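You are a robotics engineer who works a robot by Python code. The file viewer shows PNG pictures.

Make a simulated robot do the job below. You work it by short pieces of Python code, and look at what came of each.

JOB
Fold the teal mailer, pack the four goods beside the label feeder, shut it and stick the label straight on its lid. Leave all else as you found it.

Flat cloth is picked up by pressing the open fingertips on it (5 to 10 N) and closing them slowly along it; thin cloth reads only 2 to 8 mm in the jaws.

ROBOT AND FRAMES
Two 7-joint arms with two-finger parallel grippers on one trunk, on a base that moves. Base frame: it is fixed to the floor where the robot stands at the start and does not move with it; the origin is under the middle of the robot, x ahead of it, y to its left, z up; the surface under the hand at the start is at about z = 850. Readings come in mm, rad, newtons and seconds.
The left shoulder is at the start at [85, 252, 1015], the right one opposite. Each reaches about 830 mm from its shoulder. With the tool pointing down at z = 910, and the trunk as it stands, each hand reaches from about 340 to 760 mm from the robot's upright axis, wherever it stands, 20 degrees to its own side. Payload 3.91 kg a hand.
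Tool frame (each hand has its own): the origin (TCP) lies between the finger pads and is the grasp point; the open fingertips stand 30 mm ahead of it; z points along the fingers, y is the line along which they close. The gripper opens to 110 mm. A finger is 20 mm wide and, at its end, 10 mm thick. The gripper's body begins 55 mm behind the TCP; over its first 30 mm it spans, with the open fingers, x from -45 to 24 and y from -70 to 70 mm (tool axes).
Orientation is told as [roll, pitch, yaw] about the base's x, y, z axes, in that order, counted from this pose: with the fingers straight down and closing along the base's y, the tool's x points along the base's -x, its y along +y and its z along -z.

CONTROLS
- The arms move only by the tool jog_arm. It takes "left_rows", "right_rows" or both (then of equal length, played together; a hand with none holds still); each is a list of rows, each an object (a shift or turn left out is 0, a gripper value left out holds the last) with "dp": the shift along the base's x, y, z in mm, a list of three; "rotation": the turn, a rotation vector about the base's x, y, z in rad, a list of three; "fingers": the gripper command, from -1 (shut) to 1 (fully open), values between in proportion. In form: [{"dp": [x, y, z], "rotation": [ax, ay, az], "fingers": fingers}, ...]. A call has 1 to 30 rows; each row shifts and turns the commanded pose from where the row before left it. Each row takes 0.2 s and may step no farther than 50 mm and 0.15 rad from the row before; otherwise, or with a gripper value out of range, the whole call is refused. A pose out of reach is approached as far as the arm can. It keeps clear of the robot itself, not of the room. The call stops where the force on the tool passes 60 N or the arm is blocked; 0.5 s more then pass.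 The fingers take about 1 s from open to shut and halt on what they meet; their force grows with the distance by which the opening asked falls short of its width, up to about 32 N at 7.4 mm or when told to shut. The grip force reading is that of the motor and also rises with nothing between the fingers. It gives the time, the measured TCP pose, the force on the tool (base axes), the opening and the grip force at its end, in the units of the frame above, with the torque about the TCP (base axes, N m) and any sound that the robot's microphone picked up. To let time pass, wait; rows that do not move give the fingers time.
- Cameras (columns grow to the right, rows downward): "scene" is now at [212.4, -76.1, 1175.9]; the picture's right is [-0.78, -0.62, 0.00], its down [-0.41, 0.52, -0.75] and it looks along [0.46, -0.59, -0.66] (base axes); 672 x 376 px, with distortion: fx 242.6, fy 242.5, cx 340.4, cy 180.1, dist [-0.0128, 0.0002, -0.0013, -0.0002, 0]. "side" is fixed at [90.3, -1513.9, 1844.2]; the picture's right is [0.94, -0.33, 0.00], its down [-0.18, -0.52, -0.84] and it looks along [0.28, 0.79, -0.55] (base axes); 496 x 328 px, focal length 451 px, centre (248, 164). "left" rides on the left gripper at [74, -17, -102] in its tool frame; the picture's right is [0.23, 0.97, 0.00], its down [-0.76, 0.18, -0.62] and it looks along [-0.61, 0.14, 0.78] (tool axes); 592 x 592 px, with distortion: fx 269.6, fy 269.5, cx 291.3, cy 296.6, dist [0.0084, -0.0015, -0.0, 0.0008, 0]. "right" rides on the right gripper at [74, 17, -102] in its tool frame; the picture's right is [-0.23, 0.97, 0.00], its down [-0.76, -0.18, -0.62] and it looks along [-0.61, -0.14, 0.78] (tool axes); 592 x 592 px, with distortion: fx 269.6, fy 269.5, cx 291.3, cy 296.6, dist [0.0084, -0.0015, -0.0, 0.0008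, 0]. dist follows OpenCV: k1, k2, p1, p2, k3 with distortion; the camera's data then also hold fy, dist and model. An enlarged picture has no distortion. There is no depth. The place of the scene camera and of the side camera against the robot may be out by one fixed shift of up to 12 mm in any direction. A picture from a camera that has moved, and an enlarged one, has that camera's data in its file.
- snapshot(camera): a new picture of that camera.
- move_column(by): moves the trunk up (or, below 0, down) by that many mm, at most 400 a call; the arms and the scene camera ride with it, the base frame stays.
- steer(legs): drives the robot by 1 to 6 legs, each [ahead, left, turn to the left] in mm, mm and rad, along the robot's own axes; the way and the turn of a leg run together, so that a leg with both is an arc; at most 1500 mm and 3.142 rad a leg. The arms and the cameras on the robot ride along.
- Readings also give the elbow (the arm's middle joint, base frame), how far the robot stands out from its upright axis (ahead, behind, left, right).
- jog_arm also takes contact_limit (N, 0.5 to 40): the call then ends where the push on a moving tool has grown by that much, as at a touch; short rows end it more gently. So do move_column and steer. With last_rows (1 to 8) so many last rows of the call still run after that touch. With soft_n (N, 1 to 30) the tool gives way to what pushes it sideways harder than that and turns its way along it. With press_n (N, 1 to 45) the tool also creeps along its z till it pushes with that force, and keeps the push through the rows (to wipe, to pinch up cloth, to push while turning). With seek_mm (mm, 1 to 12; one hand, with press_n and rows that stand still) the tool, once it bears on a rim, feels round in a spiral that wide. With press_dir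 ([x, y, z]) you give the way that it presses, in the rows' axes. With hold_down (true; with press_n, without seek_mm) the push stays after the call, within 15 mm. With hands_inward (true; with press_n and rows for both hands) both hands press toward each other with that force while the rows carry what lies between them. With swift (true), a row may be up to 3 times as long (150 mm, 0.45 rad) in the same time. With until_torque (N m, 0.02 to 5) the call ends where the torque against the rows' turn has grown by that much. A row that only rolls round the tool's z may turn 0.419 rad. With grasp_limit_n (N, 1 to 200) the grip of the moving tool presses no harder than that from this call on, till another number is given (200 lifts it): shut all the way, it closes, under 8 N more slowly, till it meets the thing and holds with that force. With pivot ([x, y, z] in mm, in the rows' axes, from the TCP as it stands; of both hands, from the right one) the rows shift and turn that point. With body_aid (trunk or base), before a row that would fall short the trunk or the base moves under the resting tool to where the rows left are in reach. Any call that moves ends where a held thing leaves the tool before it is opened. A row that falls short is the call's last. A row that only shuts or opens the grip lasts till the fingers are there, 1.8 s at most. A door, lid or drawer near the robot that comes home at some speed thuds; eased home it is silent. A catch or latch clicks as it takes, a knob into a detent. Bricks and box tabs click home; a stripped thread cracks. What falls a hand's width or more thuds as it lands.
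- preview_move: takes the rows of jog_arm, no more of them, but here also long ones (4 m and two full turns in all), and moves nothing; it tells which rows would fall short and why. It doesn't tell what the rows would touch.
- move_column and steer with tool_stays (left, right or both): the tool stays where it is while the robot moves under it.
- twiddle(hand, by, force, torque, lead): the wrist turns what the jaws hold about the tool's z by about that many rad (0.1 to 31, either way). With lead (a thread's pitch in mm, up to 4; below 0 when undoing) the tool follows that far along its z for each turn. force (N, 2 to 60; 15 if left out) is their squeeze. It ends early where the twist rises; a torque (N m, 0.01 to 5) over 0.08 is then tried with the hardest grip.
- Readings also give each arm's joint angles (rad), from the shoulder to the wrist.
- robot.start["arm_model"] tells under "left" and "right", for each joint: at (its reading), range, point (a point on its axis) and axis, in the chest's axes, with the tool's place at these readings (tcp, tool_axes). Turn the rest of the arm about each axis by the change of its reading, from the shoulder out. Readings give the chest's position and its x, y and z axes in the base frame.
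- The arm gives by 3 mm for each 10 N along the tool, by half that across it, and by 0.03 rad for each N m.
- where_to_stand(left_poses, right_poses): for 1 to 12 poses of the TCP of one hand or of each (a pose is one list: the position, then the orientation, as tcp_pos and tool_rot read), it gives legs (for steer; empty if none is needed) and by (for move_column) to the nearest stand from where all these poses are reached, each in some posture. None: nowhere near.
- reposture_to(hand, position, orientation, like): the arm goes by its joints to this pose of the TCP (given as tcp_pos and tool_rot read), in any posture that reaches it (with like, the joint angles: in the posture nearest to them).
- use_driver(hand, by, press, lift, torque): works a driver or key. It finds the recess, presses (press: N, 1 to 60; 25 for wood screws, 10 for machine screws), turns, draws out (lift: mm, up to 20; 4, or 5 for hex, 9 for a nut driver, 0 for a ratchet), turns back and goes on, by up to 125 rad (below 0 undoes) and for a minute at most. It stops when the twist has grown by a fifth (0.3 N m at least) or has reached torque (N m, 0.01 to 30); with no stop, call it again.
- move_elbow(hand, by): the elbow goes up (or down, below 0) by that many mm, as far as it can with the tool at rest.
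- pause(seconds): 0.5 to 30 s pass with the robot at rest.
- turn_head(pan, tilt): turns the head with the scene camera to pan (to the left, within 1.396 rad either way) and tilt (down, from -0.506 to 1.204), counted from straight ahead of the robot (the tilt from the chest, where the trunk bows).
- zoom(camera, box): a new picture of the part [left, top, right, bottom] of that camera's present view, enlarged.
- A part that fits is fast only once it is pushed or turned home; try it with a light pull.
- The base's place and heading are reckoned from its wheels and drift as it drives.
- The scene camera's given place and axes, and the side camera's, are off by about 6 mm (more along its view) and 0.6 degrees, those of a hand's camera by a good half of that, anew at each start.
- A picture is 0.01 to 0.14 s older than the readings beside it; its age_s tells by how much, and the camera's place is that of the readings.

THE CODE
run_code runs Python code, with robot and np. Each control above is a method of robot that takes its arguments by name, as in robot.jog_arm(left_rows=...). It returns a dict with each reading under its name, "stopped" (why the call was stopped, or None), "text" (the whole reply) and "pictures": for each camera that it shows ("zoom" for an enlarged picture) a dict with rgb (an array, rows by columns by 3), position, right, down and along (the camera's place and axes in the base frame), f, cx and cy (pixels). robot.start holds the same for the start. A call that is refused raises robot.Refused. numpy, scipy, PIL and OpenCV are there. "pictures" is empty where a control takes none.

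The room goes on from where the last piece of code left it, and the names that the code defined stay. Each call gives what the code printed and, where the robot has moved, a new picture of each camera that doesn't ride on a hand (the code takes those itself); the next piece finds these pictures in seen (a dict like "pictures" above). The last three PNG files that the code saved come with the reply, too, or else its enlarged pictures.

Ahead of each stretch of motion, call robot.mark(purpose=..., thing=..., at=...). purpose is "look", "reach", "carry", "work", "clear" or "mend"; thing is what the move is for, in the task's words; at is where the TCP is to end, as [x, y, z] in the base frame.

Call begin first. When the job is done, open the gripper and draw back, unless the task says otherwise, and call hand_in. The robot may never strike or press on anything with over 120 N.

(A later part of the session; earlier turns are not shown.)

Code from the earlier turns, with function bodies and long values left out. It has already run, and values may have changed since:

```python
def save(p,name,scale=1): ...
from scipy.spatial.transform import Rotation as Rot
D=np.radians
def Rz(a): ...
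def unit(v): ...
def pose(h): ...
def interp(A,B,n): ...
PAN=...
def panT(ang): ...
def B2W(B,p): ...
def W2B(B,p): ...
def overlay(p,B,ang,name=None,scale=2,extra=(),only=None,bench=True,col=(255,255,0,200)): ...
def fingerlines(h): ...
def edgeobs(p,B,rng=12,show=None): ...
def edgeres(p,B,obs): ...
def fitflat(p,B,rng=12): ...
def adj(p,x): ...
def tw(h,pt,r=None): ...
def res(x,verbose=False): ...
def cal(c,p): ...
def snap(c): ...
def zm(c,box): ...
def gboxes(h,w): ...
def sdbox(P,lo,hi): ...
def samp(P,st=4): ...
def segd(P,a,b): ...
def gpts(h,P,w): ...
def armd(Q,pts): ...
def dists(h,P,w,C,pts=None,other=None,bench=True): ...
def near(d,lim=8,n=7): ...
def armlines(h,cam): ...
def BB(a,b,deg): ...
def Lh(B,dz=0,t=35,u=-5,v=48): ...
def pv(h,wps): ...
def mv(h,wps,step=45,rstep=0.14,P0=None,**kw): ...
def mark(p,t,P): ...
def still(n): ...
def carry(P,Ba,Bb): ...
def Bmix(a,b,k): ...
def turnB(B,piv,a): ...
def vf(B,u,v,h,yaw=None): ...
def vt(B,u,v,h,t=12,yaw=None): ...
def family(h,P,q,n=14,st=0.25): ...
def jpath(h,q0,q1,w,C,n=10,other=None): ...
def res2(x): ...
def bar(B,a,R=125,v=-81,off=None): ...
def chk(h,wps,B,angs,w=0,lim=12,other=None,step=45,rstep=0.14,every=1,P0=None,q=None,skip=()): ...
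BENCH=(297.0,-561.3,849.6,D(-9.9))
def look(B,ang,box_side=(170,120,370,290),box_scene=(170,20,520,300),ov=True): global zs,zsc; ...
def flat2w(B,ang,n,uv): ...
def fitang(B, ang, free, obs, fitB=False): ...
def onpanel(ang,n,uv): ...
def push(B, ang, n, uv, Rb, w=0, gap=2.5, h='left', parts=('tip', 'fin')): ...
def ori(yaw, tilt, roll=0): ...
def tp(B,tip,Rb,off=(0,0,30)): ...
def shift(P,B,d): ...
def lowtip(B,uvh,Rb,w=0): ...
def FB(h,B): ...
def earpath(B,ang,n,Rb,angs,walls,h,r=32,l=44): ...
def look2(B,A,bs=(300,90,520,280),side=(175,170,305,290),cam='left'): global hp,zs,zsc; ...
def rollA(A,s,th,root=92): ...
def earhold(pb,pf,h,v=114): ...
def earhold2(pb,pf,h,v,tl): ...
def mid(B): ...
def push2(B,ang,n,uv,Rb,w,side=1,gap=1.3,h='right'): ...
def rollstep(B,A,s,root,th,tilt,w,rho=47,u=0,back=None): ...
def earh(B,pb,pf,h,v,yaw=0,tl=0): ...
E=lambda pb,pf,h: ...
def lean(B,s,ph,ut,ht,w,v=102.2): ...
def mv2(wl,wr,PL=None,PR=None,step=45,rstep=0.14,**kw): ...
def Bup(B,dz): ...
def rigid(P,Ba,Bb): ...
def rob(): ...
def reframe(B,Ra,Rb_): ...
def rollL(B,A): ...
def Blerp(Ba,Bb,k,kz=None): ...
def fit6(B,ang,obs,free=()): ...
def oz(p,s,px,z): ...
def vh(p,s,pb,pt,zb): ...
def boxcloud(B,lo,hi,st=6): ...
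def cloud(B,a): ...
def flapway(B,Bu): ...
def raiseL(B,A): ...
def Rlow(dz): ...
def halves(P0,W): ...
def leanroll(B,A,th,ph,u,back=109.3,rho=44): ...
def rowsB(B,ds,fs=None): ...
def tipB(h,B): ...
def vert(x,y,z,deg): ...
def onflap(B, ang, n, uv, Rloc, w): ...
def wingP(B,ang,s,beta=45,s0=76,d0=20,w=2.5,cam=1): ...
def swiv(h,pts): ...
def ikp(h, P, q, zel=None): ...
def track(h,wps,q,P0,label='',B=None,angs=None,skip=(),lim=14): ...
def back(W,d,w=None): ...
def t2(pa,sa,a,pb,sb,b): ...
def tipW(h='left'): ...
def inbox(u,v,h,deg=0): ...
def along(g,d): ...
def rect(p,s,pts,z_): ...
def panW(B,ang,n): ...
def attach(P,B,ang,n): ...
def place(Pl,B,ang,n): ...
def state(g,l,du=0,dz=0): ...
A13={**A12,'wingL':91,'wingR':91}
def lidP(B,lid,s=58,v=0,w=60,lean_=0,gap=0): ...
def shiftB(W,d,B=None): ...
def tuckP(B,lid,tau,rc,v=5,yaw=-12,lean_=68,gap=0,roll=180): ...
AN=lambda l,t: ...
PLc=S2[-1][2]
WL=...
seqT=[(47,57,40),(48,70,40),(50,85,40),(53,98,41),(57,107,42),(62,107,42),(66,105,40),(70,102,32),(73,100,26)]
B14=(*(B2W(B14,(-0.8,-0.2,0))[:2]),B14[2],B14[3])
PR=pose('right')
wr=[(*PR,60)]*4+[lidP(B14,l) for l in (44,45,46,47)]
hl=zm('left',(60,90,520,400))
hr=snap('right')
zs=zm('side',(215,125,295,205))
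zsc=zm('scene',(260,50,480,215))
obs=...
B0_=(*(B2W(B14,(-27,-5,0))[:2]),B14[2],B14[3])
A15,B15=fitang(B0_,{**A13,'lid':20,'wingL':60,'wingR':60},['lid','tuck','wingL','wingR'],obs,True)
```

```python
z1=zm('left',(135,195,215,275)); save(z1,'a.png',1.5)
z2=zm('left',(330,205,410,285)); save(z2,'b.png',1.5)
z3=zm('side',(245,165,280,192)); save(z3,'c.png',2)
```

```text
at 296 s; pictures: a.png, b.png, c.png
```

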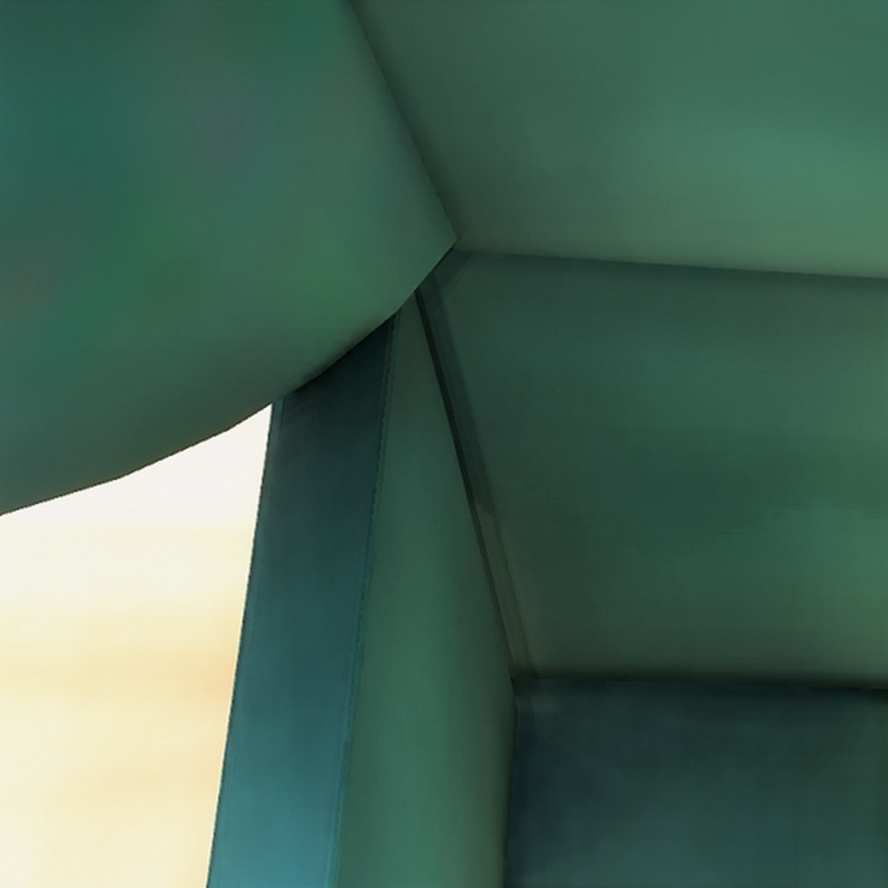

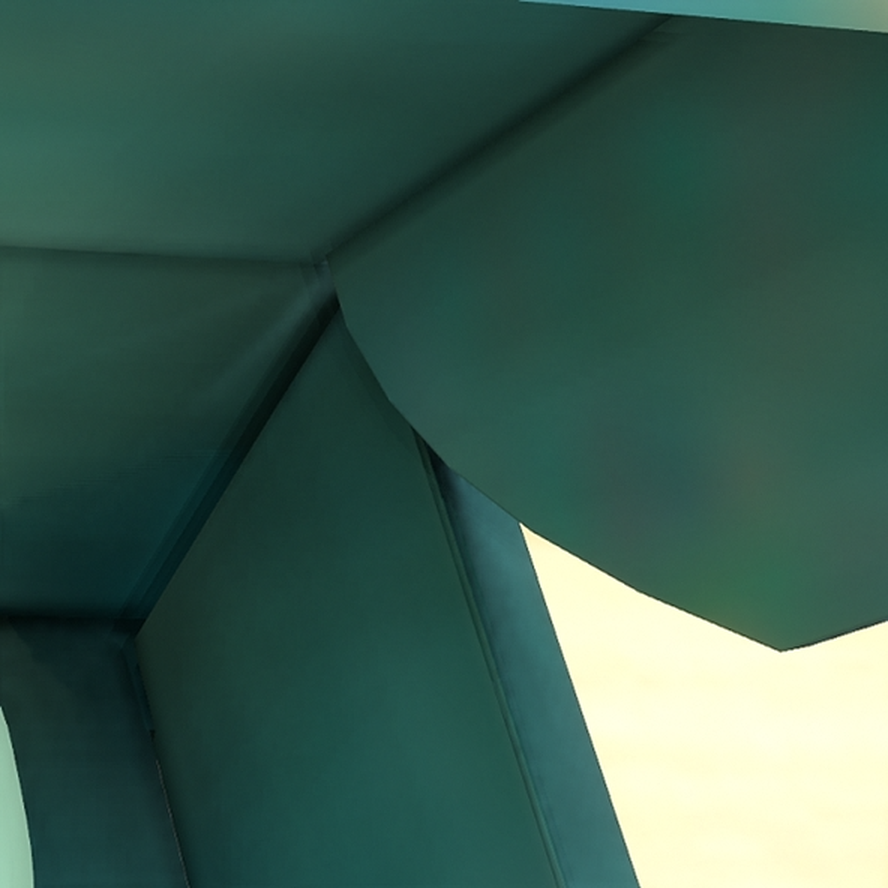

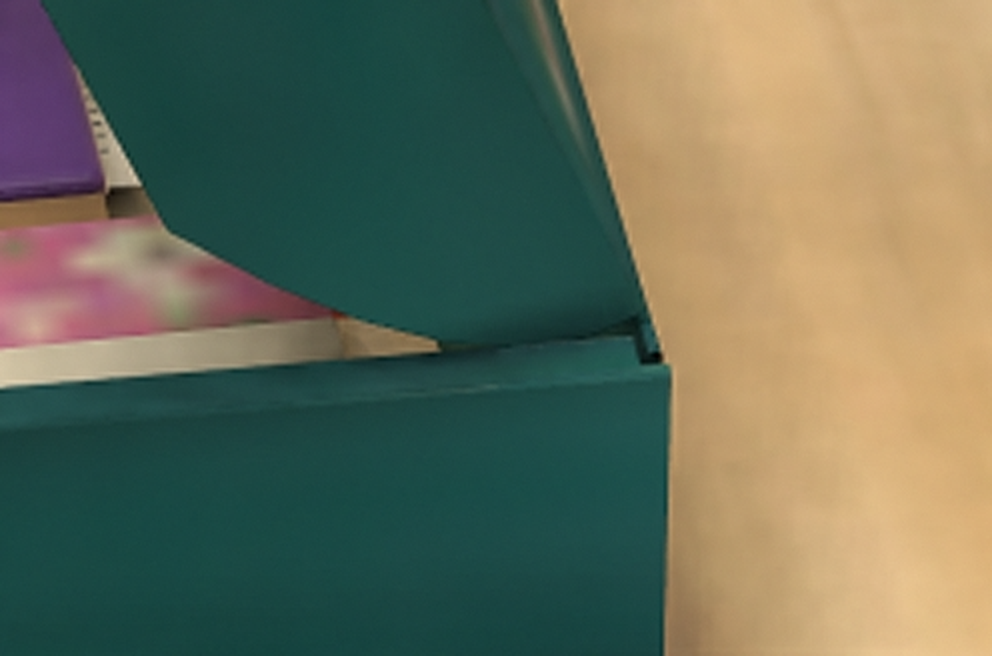

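```python
A15={**A15,'tuck':56}
AF={**A15,'lid':55,'wingL':92,'wingR':93}
# left pinch, defined in the final state
tipF,nrm=onpanel(AF,'wingL',(128.2+84,95.8+33)); print(tipF.round(1))
Tf=panT(AF)['wingL']; Rl=Tf[:3,:3].T@ori(0,86,180)
# make the closing line the wing's normal
y=np.array([0,0,np.sign(Rl[2,1])]); z=unit(Rl[:,2]*[1,1,0]); RlocL=np.c_[np.cross(y,z),y,z]; print(RlocL.round(2))
def PLw(B,an,w=-1): return onflap(B,an,'wingL',(128.2+84,95.8+33),RlocL,w)
def PRw(B,an,s=85,d=34,gap=0,tilt=24,w=60):
    p,nrm=onpanel(an,'wingR',(128.2+s,-95.8-d)); Rb=Rot.from_rotvec([D(tilt),0,0]).as_matrix()@ori(0,0,0)
    cs=np.array([[x,w/2+10-4.5,30-4.5] for x in(-5.5,5.5)])@Rb.T; k=cs@nrm; wt=np.exp((k-k.max())/1.5); c=(cs*wt[:,None]).sum(0)/wt.sum(); c=c+nrm*(k.max()-c@nrm+4.5)
    return B2W(mid(B),p-(1.25+gap)*nrm-c),Rz(B[3])@Rb,w
print(ori(0,0,0).round(2),(Rz(B15[3]).T@PRw(B15,A15)[1]).round(2),onpanel(A15,'wingR',(213,-130)))
G=PLw(B15,A15,30)
print('pinch tip',W2B(B15,G[0]+G[1]@[0,0,30]).round(1),(Rz(B15[3]).T@G[1]).round(2))
pre=back(G,48); P=pose('left'); Rm=interp(P,pre,2)[0][1]
WL=[(B2W(B15,(-68,55,168))-Rm@[0,0,30],Rm,20),pre,(*G,20)]
q=chk('left',WL,B15,A15,w=0,lim=20,other=('right',pose('right'),60))
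seqW=[{**A15,'lid':l,'wingL':a,'wingR':b} for l,a,b in((24.5,66,76),(24,76,79),(24,85,87),(25,92,94),(32,92,94),(40,92,94),(48,92,93),(55,92,93))]
q=chk('left',[PLw(B15,a,2) for a in seqW],B15,seqW,w=2,lim=20,P0=G[:2],q=q,skip=('wingL',))
print(pv('left',WL+[PLw(B15,a,2) for a in seqW]))
```

```text
[-20.1  94.7  86.3]
[[ 0.54  0.   -0.84]
 [-0.84  0.   -0.54]
 [ 0.    1.    0.  ]]
[[-1.  0.  0.]
 [ 0.  1.  0.]
 [ 0.  0. -1.]] [[-1.   -0.   -0.  ]
 [ 0.    0.91  0.41]
 [ 0.    0.41 -0.91]] (array([   3.01220376, -104.2016598 ,  127.6285454 ]), array([-0.22530168,  0.96944535, -0.09703023]))
pinch tip [  8.6 114.2 127.9] [[ 0.43 -0.51  0.74]
 [-0.47 -0.83 -0.3 ]
 [ 0.77 -0.22 -0.6 ]]
1 [-55.  32. 162.] q [2.7, 0.3, -1.7, 2.3, -2.3, 1.5, 1.7]  tip-/tuck:19
2 [-68.  55. 168.] q [2.7, 0.4, -1.6, 2.3, -2.2, 1.4, 1.6]  
3 [-47.  92. 162.] q [2.7, 0.6, -1.7, 2.3, -2.1, 1.3, 1.3]  
4 [-27. 129. 157.] q [2.7, 0.7, -1.7, 2.3, -2.0, 1.1, 1.0]  
5 [-15. 124. 147.] q [2.7, 0.7, -1.7, 2.2, -2.0, 1.1, 1.0]  tip-/wingL:15 tip+/wingL:16
6 [ -3. 119. 137.] q [2.7, 0.7, -1.7, 2.2, -2.1, 1.1, 1.1]  tip-/wingL:15 tip+/wingL:15 fin-/wingL:20
7 [  9. 114. 128.] q [2.6, 0.7, -1.7, 2.2, -2.1, 1.1, 1.1]  tip-/wingL:15 fin-/wingL:15 tip+/wingL:15 fin+/wingL:15
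1 [  8. 112. 128.] q [2.6, 0.6, -1.7, 2.2, -2.1, 1.2, 1.2]  
2 [  6. 109. 127.] q [2.6, 0.6, -1.7, 2.2, -2.2, 1.2, 1.3]  
3 [  6. 106. 127.] q [2.6, 0.5, -1.7, 2.2, -2.2, 1.3, 1.4]  
4 [  5. 104. 127.] q [2.6, 0.5, -1.7, 2.2, -2.2, 1.4, 1.5]  body/tuck:20
5 [  5. 101. 127.] q [2.6, 0.5, -1.7, 2.1, -2.2, 1.4, 1.6]  body/tuck:17
6 [  4.  99. 127.] q [2.6, 0.4, -1.7, 2.1, -2.2, 1.5, 1.6]  body/tuck:16
7 [  3.  95. 125.] q [2.6, 0.4, -1.7, 2.1, -2.2, 1.6, 1.8]  body/tuck:12 fin+/tuck:19
8 [ -4.  95. 117.] q [2.6, 0.4, -1.8, 2.2, -2.3, 1.6, 1.9]  body/tuck:12 fin+/tuck:19
9 [-11.  95. 107.] q [2.6, 0.3, -1.9, 2.3, -2.5, 1.7, 2.0]  body/tuck:13 fin+/tuck:19
10 [-17.  95.  96.] q [2.5, 0.3, -2.0, 2.3, -2.7, 1.8, 2.1]  body/tuck:13 fin+/tuck:19
11 [-20.  95.  85.] q [2.6, 0.2, -2.1, 2.3, -2.8, 1.9, 2.2]  tip-/stripL:11 tip-/sideL:11 tip-/inL:12 fin-/sideL:12 fin-/stripL:12 fin-/inL:12
every row is in reach
at 296 s; pictures: scene, side
```

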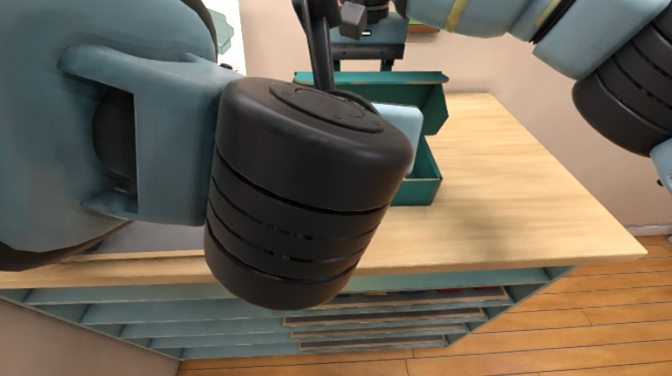

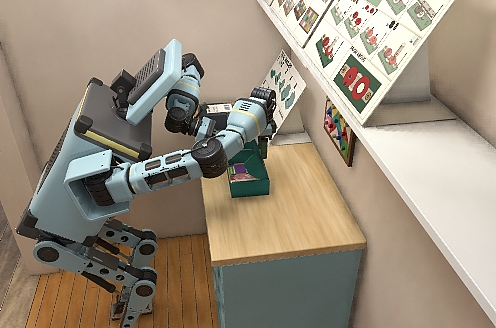

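```python
B16=(*(B2W(B15,(-0.3,-4.5,0))[:2]),B15[2],B15[3])
G=PLw(B16,A15,30); pre=back(G,48); P=pose('left'); Rm=interp(P,pre,2)[0][1]
WL=[(B2W(B16,(-68,55,168))-Rm@[0,0,30],Rm,20),pre]
mark('mend','mailer left lid wing',G)
r=mv('left',WL); tipB('left',B16); tipB('right',B16)
look2(B16,A15,bs=(240,50,480,215),side=(205,100,305,200),cam='left')
```

```text
t 297.3 stopped: None
  left [506.8, -55.4, 1026.0] [-0.357, 0.882, 2.102] F [-0.3, -0.2, 0.8] T [-0.01, 0.01, 0.03] w 30.1 g 0.0 el [398.1, 337.4, 1135.4] q [2.65, 0.71, -1.62, 2.26, -2.02, 1.2, 1.04]
  right [591.6, -205.4, 986.2] [-0.003, 0.0, -0.209] F [0.3, 0.0, -0.4] T [-0.03, 0.01, 0.0] w 60.2 g 0.0 el [349.8, -377.7, 1091.7] q [2.41, 0.14, -1.43, 1.02, 1.67, -1.84, 0.94]
  > left joints allow a turn about the tool's z of: [4.189, -2.443]
left tip [-29.6 127.4 156.1] palm edge [-82.9 142.  224.9] F [-0.3 -0.3  0.8] T [-0.01  0.01  0.03] w 30.1
right tip [ 61.6   6.8 104.2] palm edge [ 38.1   7.1 189.2] F [ 0.3  0.1 -0.4] T [-0.03  0.    0.  ] w 60.2
at 297 s; pictures: scene, side, a.png, b.png, c.png
```

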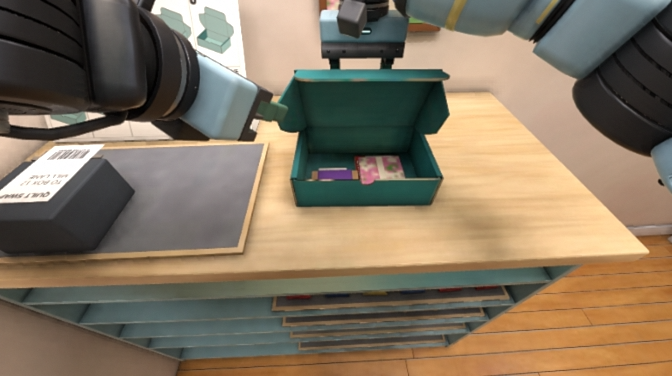

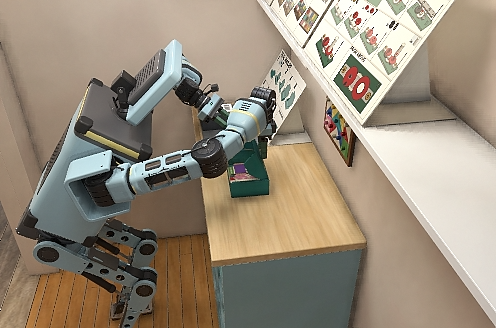

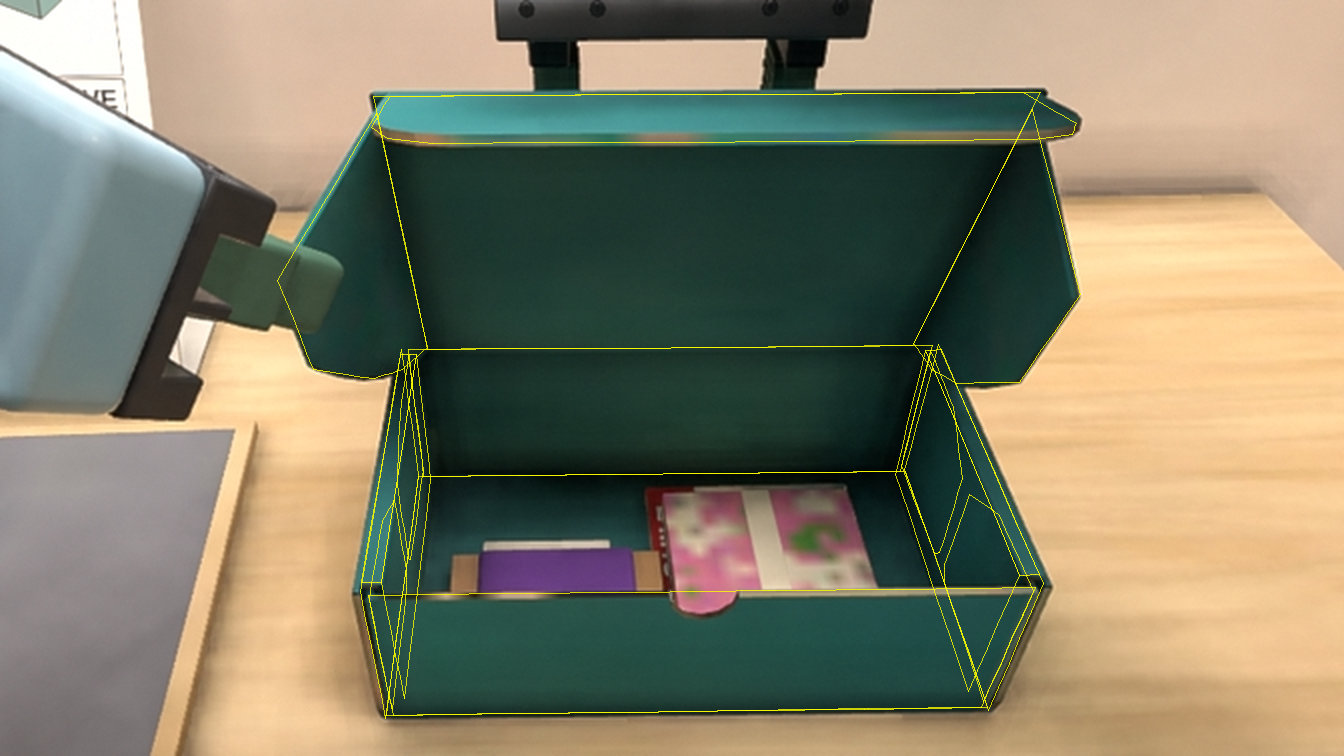

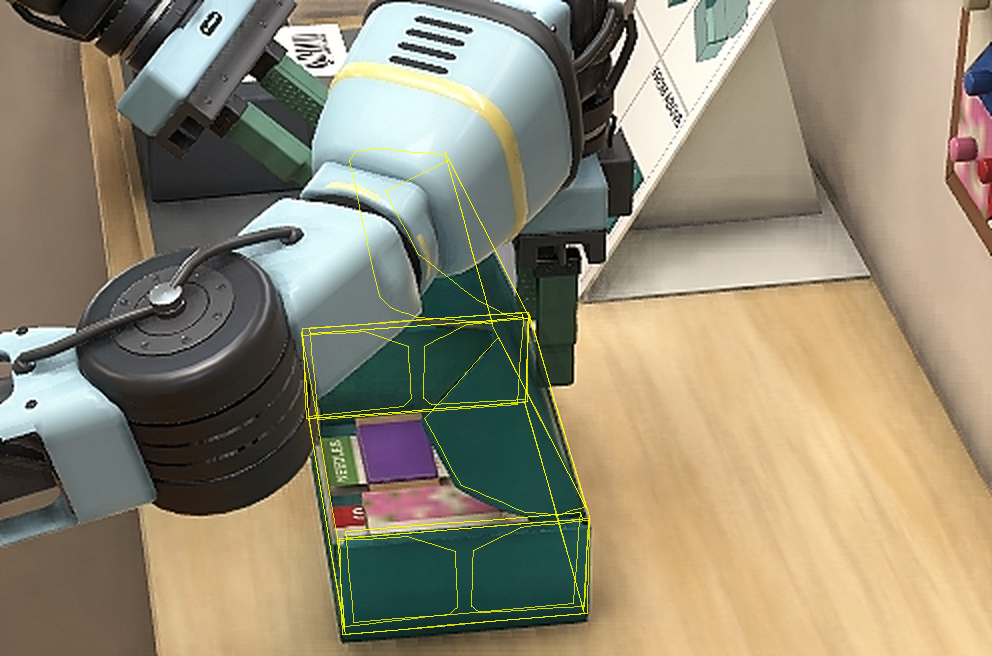

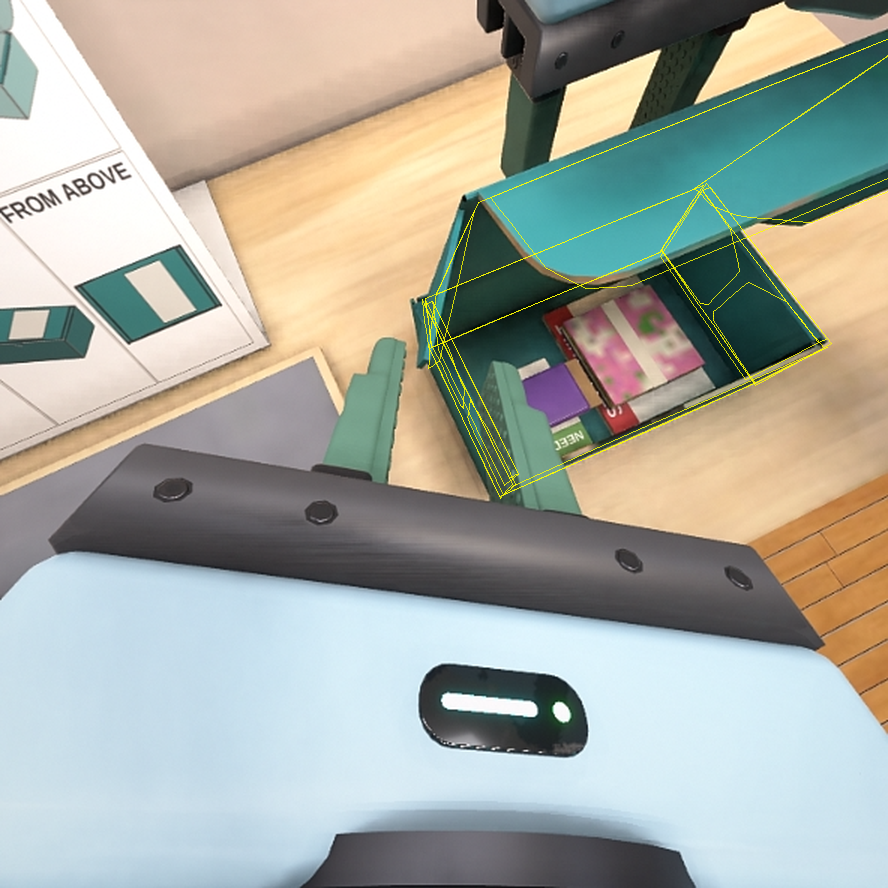

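```python
r=mv('left',[(*G,20)],P0=pre[:2]); tipB('left',B16)
hp=zm('left',(210,120,390,330)); overlay(hp,B16,A15,'c.png',1.5,bench=False,extra=fingerlines('left'),only=('wingL',))
zsc=zm('scene',(240,60,360,160)); overlay(zsc,B16,A15,'a.png',2,bench=False,extra=fingerlines('left'),only=('wingL',))
```

```text
t 298.3 stopped: None
  left [540.6, -78.9, 996.9] [-0.356, 0.88, 2.108] F [-1.0, -0.5, 0.3] T [0.02, -0.01, 0.01] w 30.1 g 0.1 el [417.1, 316.0, 1113.1] q [2.56, 0.64, -1.66, 2.16, -2.13, 1.16, 1.02]
  right [591.8, -205.2, 985.9] [-0.005, 0.0, -0.209] F [-0.3, -0.2, -0.5] T [0.02, 0.01, -0.01] w 60.2 g 0.1 el [352.3, -381.0, 1091.9] q [2.41, 0.14, -1.43, 1.02, 1.67, -1.84, 0.94]
  > left joints allow a turn about the tool's z of: [4.189, -2.967]
left tip [  8.3 111.4 127. ] palm edge [-44.9 125.6 195.9] F [-0.9 -0.7  0.3] T [ 0.02 -0.01  0.01] w 30.1
at 298 s; pictures: scene, side, c.png, a.png
```

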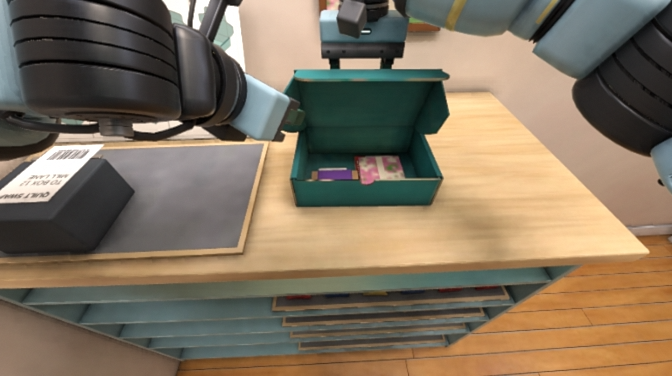

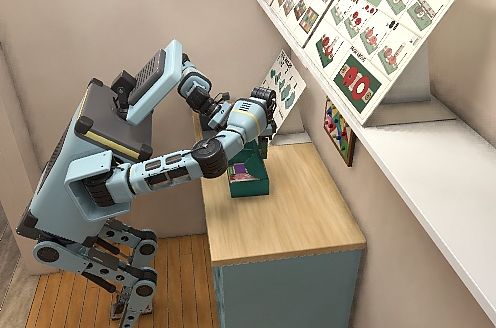

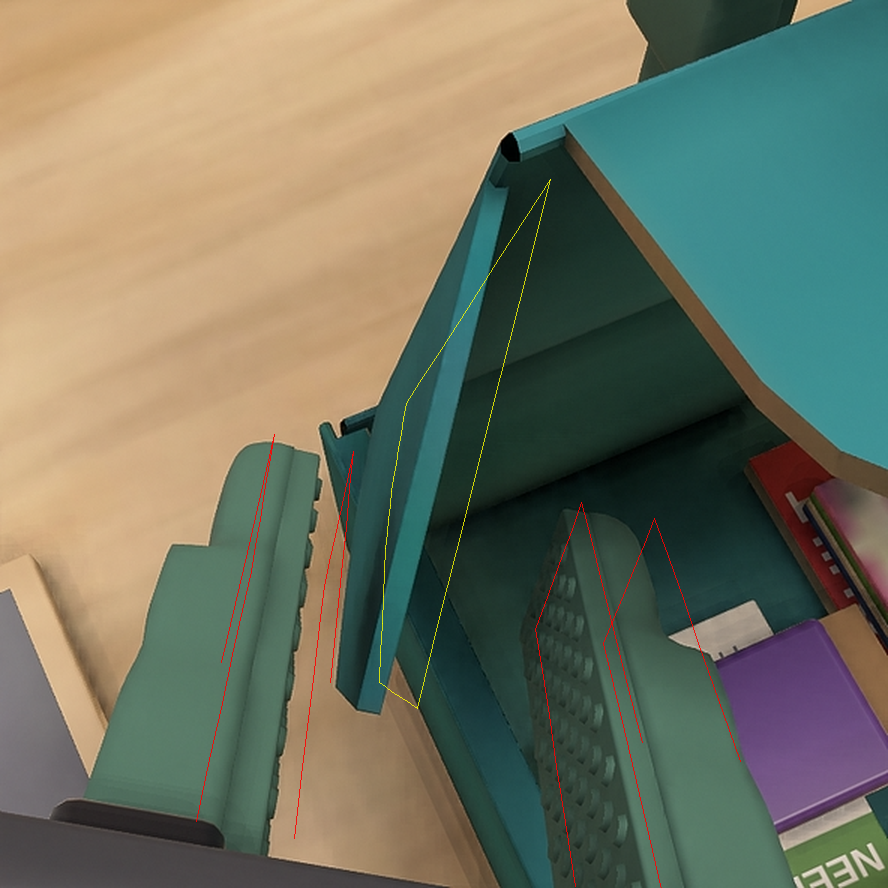

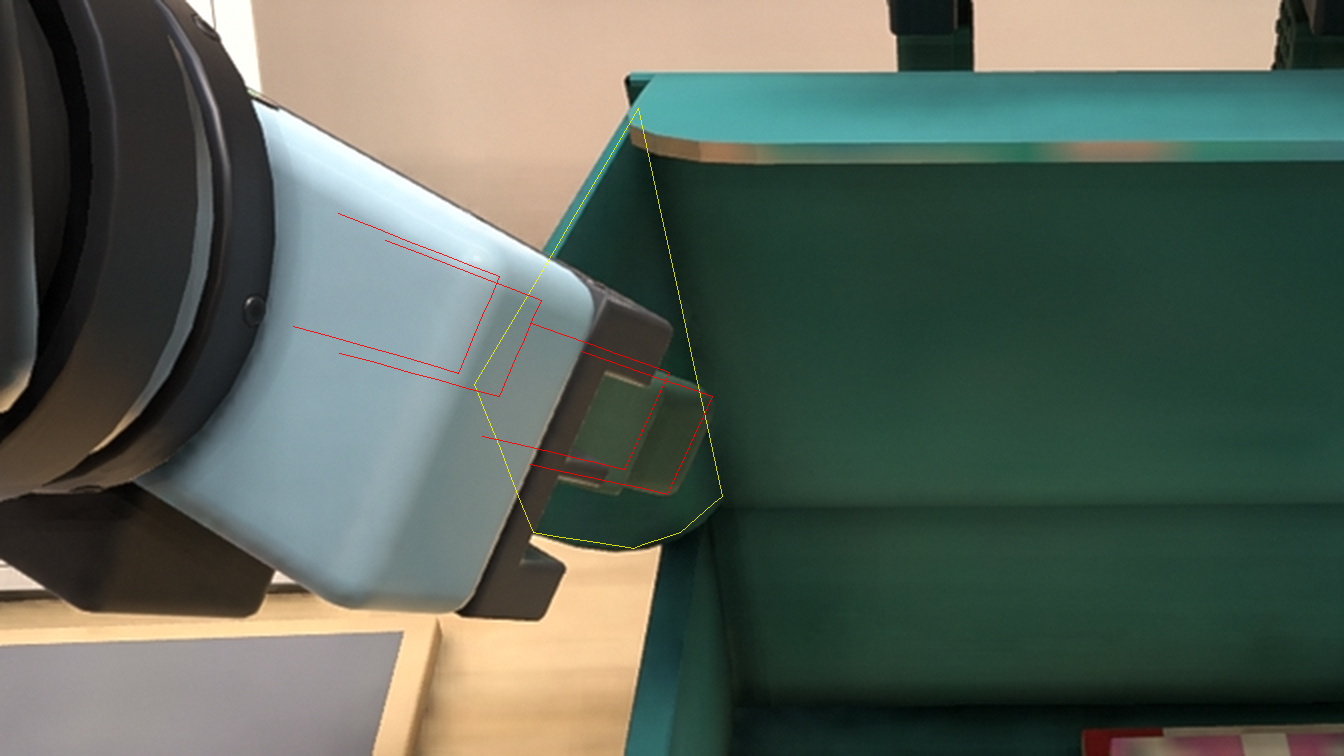

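```python
nL=Rz(B16[3])@onpanel(A15,'wingL',(212,129))[1]
G2=(G[0]-nL*0.8,G[1])
r=mv('left',[(*G2,14),(*G2,-1),(*G2,-1)]); tipB('left',B16)
hp=snap('left'); overlay(hp,B16,A15,'c.png',1.5,bench=False)
zsc=zm('scene',(240,50,480,215)); overlay(zsc,B16,A15,'a.png',2,bench=False)
Rg=PRw(B16,A15,gap=6); P=pose('right')
WR=[(*tp(B16,(70,-40,108),Rot.from_rotvec([D(5),0,0]).as_matrix()@ori(0,0,0)),60),(*tp(B16,(62,-140,112),Rot.from_rotvec([D(16),0,0]).as_matrix()@ori(0,0,0)),60),(Rg[0]+Rz(B16[3])@[14,-12,0],Rg[1],60),Rg]
q=chk('right',WR,B16,A15,w=60,lim=22,other=('left',pose('left'),2))
seqW=[{**A15,'lid':l,'wingL':a,'wingR':b} for l,a,b in((24.5,60,77),(24,70,81),(24,82,87),(25,92,94),(32,92,94),(40,92,94),(48,92,93),(55,92,93))]
q=chk('right',[PRw(B16,a) for a in seqW],B16,seqW,w=60,lim=22,P0=Rg[:2],q=q)
print(pv('right',WR+[PRw(B16,a) for a in seqW]))
```

```text
t 299.2 stopped: None
  left [541.4, -74.4, 997.6] [-0.354, 0.881, 2.11] F [0.7, 0.5, 0.3] T [0.03, 0.1, 0.0] w 2.0 g 32.0 el [412.9, 317.1, 1118.0] q [2.56, 0.65, -1.67, 2.16, -2.13, 1.14, 1.02]
  right [591.8, -205.3, 985.8] [-0.005, 0.0, -0.209] F [0.5, -0.2, -0.6] T [-0.02, -0.02, 0.01] w 60.2 g 0.0 el [349.6, -381.4, 1094.2] q [2.4, 0.14, -1.43, 1.02, 1.67, -1.83, 0.94]
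  > left joints allow a turn about the tool's z of: [4.189, -2.967]
left tip [  8.2 116.  127.7] palm edge [-45.1 130.2 196.6] F [0.6 0.6 0.3] T [0.01 0.1  0.  ] w 2.0
1 [ 66. -17. 106.] q [2.4, 0.2, -1.4, 1.1, 1.7, -1.8, 0.9]  tip-/lid:6 tip+/lid:7 fin-/lid:15 fin+/lid:16
2 [ 70. -40. 108.] q [2.4, 0.3, -1.4, 1.1, 1.7, -1.8, 0.9]  tip-/lid:10 tip+/lid:13 fin-/lid:19 tip-/wingR:19 fin-/wingR:21 fin+/lid:21
3 [ 67. -73. 109.] q [2.4, 0.4, -1.4, 1.2, 1.7, -1.8, 0.9]  tip-/lid:10 tip-/wingR:11 tip+/lid:11 fin-/lid:20 fin-/wingR:20 fin+/lid:20
4 [  65. -107.  111.] q [2.3, 0.5, -1.3, 1.3, 1.8, -1.8, 0.8]  tip+/lid:10 fin+/lid:19 tip+/wingR:21
5 [  62. -140.  112.] q [2.3, 0.6, -1.3, 1.3, 1.8, -1.8, 0.8]  tip+/wingR:12 tip+/lid:12 fin+/wingR:21 fin+/lid:21
6 [  24. -159.  109.] q [2.2, 0.8, -1.2, 1.5, 1.9, -1.7, 0.8]  tip+/wingR:19
7 [  10. -147.  109.] q [2.2, 0.8, -1.2, 1.6, 1.9, -1.7, 0.9]  tip+/wingR:5 fin+/wingR:12 fin+/lid:21
1 [   8. -140.  109.] q [2.2, 0.8, -1.2, 1.6, 1.9, -1.7, 0.9]  tip+/wingR:0 fin+/wingR:6 fin+/lid:17 tip+/lid:21
2 [   7. -138.  109.] q [2.2, 0.8, -1.2, 1.6, 1.9, -1.7, 0.9]  tip+/wingR:0 fin+/wingR:6 fin+/lid:16 tip+/lid:20
3 [   4. -134.  109.] q [2.2, 0.8, -1.2, 1.6, 1.9, -1.6, 0.9]  tip+/wingR:0 fin+/wingR:6 fin+/lid:16 tip+/lid:20
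4 [   0. -130.  107.] q [2.2, 0.8, -1.2, 1.6, 1.9, -1.6, 0.9]  tip+/wingR:0 fin+/wingR:5 fin+/lid:15 tip+/lid:20 fin+/tuck:21
5 [  -7. -130.   99.] q [2.2, 0.8, -1.2, 1.7, 1.9, -1.6, 0.9]  tip+/wingR:0 fin+/wingR:5 fin+/lid:12 tip+/lid:19 fin+/tuck:21
6 [ -14. -130.   88.] q [2.2, 0.8, -1.2, 1.7, 1.9, -1.6, 1.0]  tip+/wingR:0 fin+/wingR:4 fin+/lid:10 tip+/lid:17 fin+/tuck:21
7 [ -19. -131.   77.] q [2.2, 0.9, -1.2, 1.7, 1.9, -1.6, 1.0]  tip+/wingR:1 fin+/wingR:4 fin+/lid:9 tip+/lid:16 fin+/tuck:21
8 [ -22. -131.   66.] q [2.1, 0.9, -1.2, 1.8, 1.9, -1.6, 1.0]  tip+/wingR:0 fin+/wingR:5 fin+/lid:9 tip+/stripR:15 tip+/sideR:15 tip+/inR:15
every row is in reach
at 299 s; pictures: scene, side, c.png, a.png
```

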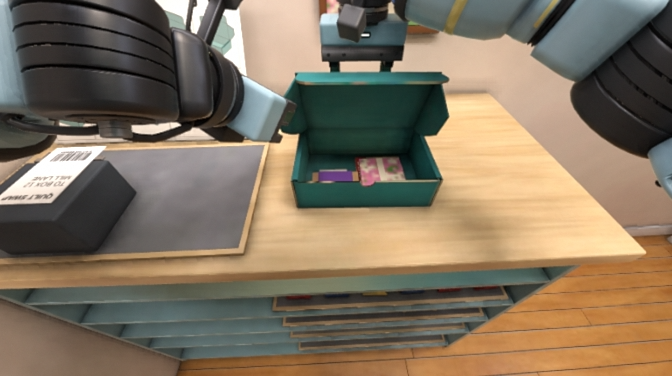

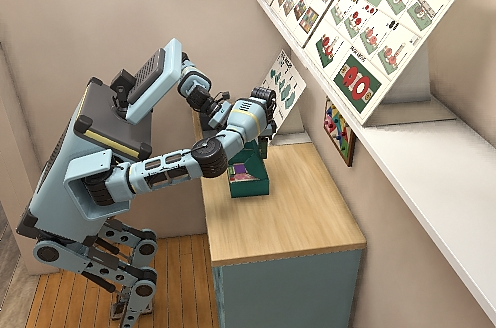

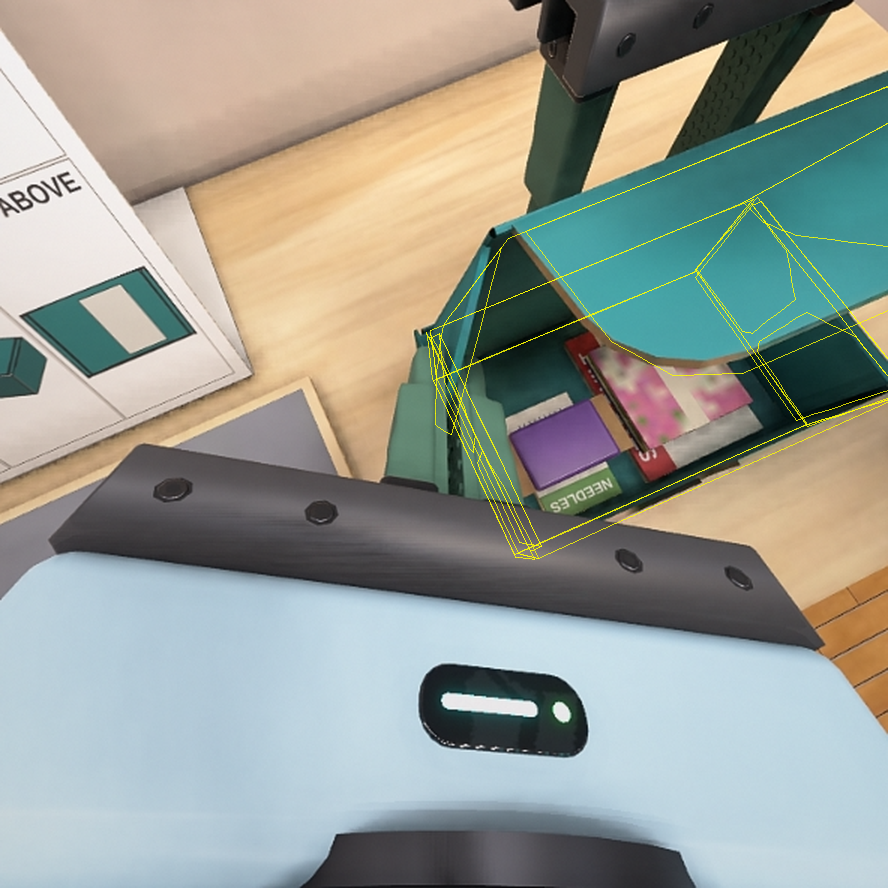

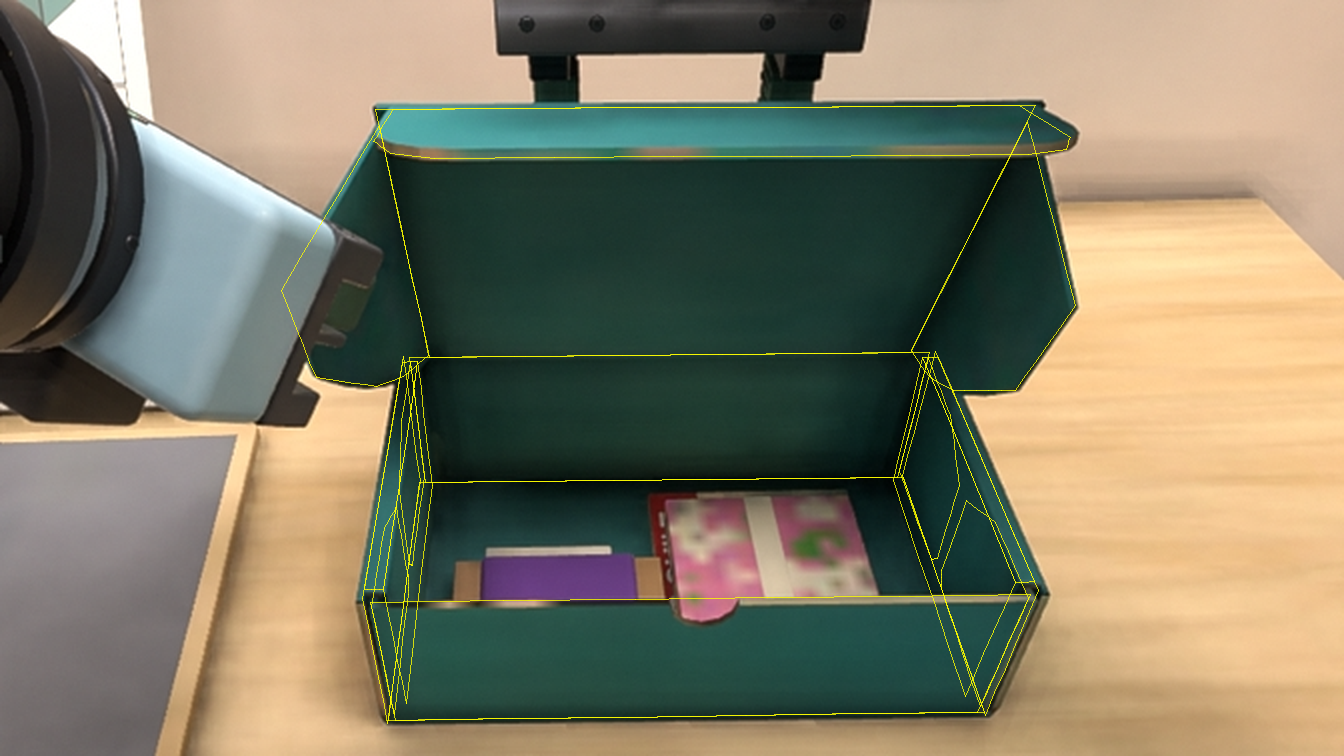

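```python
mark('mend','mailer right lid wing',Rg)
r=mv('right',WR); tipB('left',B16); tipB('right',B16)
zsc=zm('scene',(260,50,500,215)); overlay(zsc,B16,A15,'a.png',2,bench=False,extra=fingerlines('right'))
hp=snap('right'); overlay(hp,B16,A15,'c.png',1.5,bench=False,extra=fingerlines('right'))
```

```text
t 301.1 stopped: None
  left [541.5, -74.6, 997.4] [-0.354, 0.874, 2.109] F [-0.2, -0.3, 0.3] T [0.14, 0.07, 0.01] w 2.0 g 31.9 el [412.9, 315.7, 1117.0] q [2.57, 0.65, -1.66, 2.15, -2.11, 1.15, 1.01]
  right [506.7, -356.2, 986.9] [0.417, 0.002, -0.201] F [-0.4, -0.7, -0.3] T [-0.01, -0.01, 0.01] w 60.2 g 0.0 el [241.3, -568.3, 1034.8] q [2.24, 0.8, -1.19, 1.57, 1.9, -1.67, 0.88]
  > right joints allow a turn about the tool's z of: [2.094, -3.84]
left tip [  8.2 115.9 127.3] palm edge [-44.7 129.8 196.5] F [-0.1 -0.3  0.3] T [0.12 0.1  0.01] w 2.0
right tip [   9.1 -145.9  107.5] palm edge [ -14.1 -180.4  185.2] F [-0.2 -0.8 -0.3] T [-0.01 -0.01  0.01] w 60.2
at 301 s; pictures: scene, side, a.png, c.png
```

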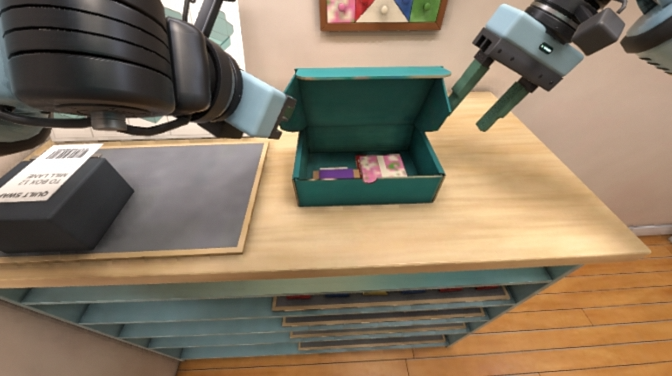

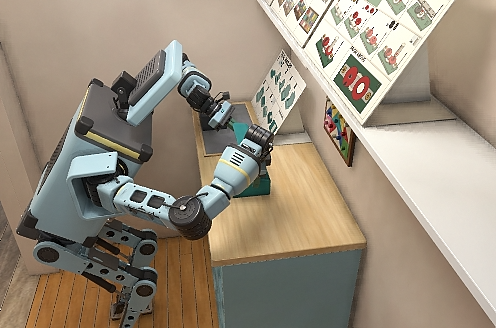

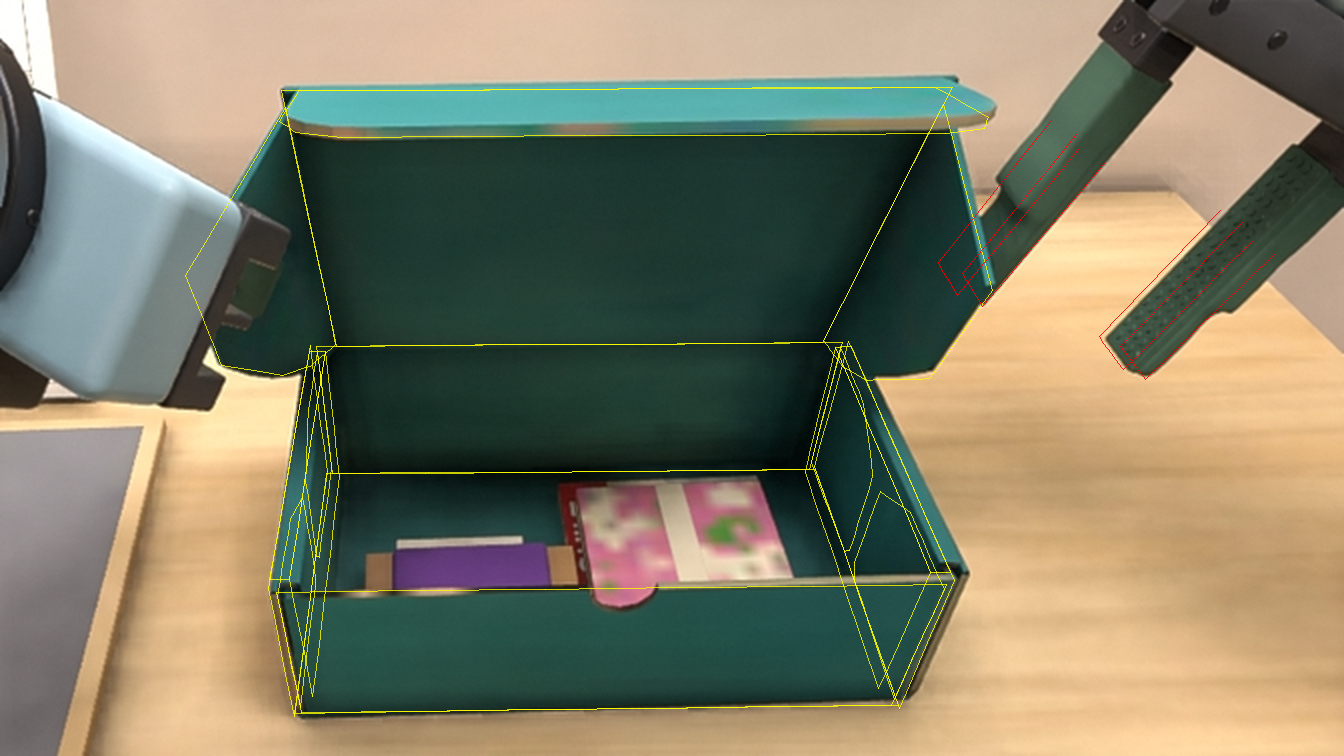

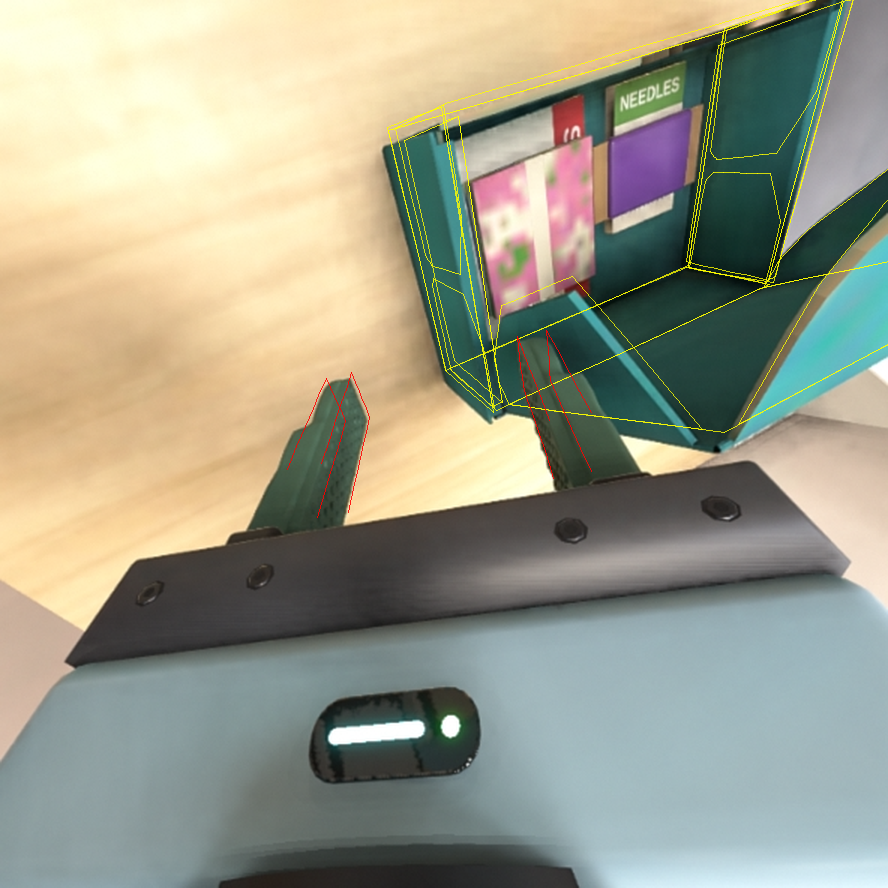

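```python
obs=[(zsc,2,'lid',(256,96.5),(282,89)),(zsc,2,'lid',(256,-96.5),(956,79)),(zsc,2,'wingR',(231.3,-149),(991,284)),(zsc,2,'wingR',(183.9,-149),(930,372)),(zsc,2,'wingL',(183.9,149),(220,366)),
(zsc,2,'sideR',(-66.8,-169.4),(965,574)),(zsc,2,'sideR',(-66.8,-106),(914,697)),(zsc,2,'sideL',(-66.8,169.4),(272,591)),(zsc,2,'sideL',(-66.8,106),(298,714))]
A17,B17=fitang(B16,A15,['lid','wingL','wingR'],obs,True); print(np.degrees(B17[3]),W2B(B16,np.array(B17[:3])))
overlay(zsc,B17,A17,'a.png',2,bench=False); overlay(hp,B17,A17,'c.png',1.5,bench=False)
PL=pose('left'); Pl=attach(PL,B17,A17,'wingL'); print('tip in wing',(Pl[0]+Pl[1]@[0,0,30]).round(1),Pl[1].round(3))
print(near(dists('right',pose('right'),60,cloud(B17,A17)),15,5))
```

```text
{'back': 88.5, 'front': 88, 'lid': 24.4, 'tuck': 56, 'eFR': 90, 'eBR': 90, 'eFL': 90, 'eBL': 90, 'sideR': 90, 'stripR': 90, 'inR': 90, 'sideL': 90, 'stripL': 90, 'inL': 90, 'wingL': 54.4, 'wingR': 76.8} res 9.5
-10.675807536841322 [ 1.04930868 -1.42795093  0.        ]
tip in wing [211.2 130.6  -1.3] [[ 0.541 -0.    -0.841]
 [-0.841 -0.013 -0.541]
 [-0.011  1.    -0.007]]
tip+/wingR:3 fin+/wingR:10
at 301 s; pictures: a.png, c.png
```

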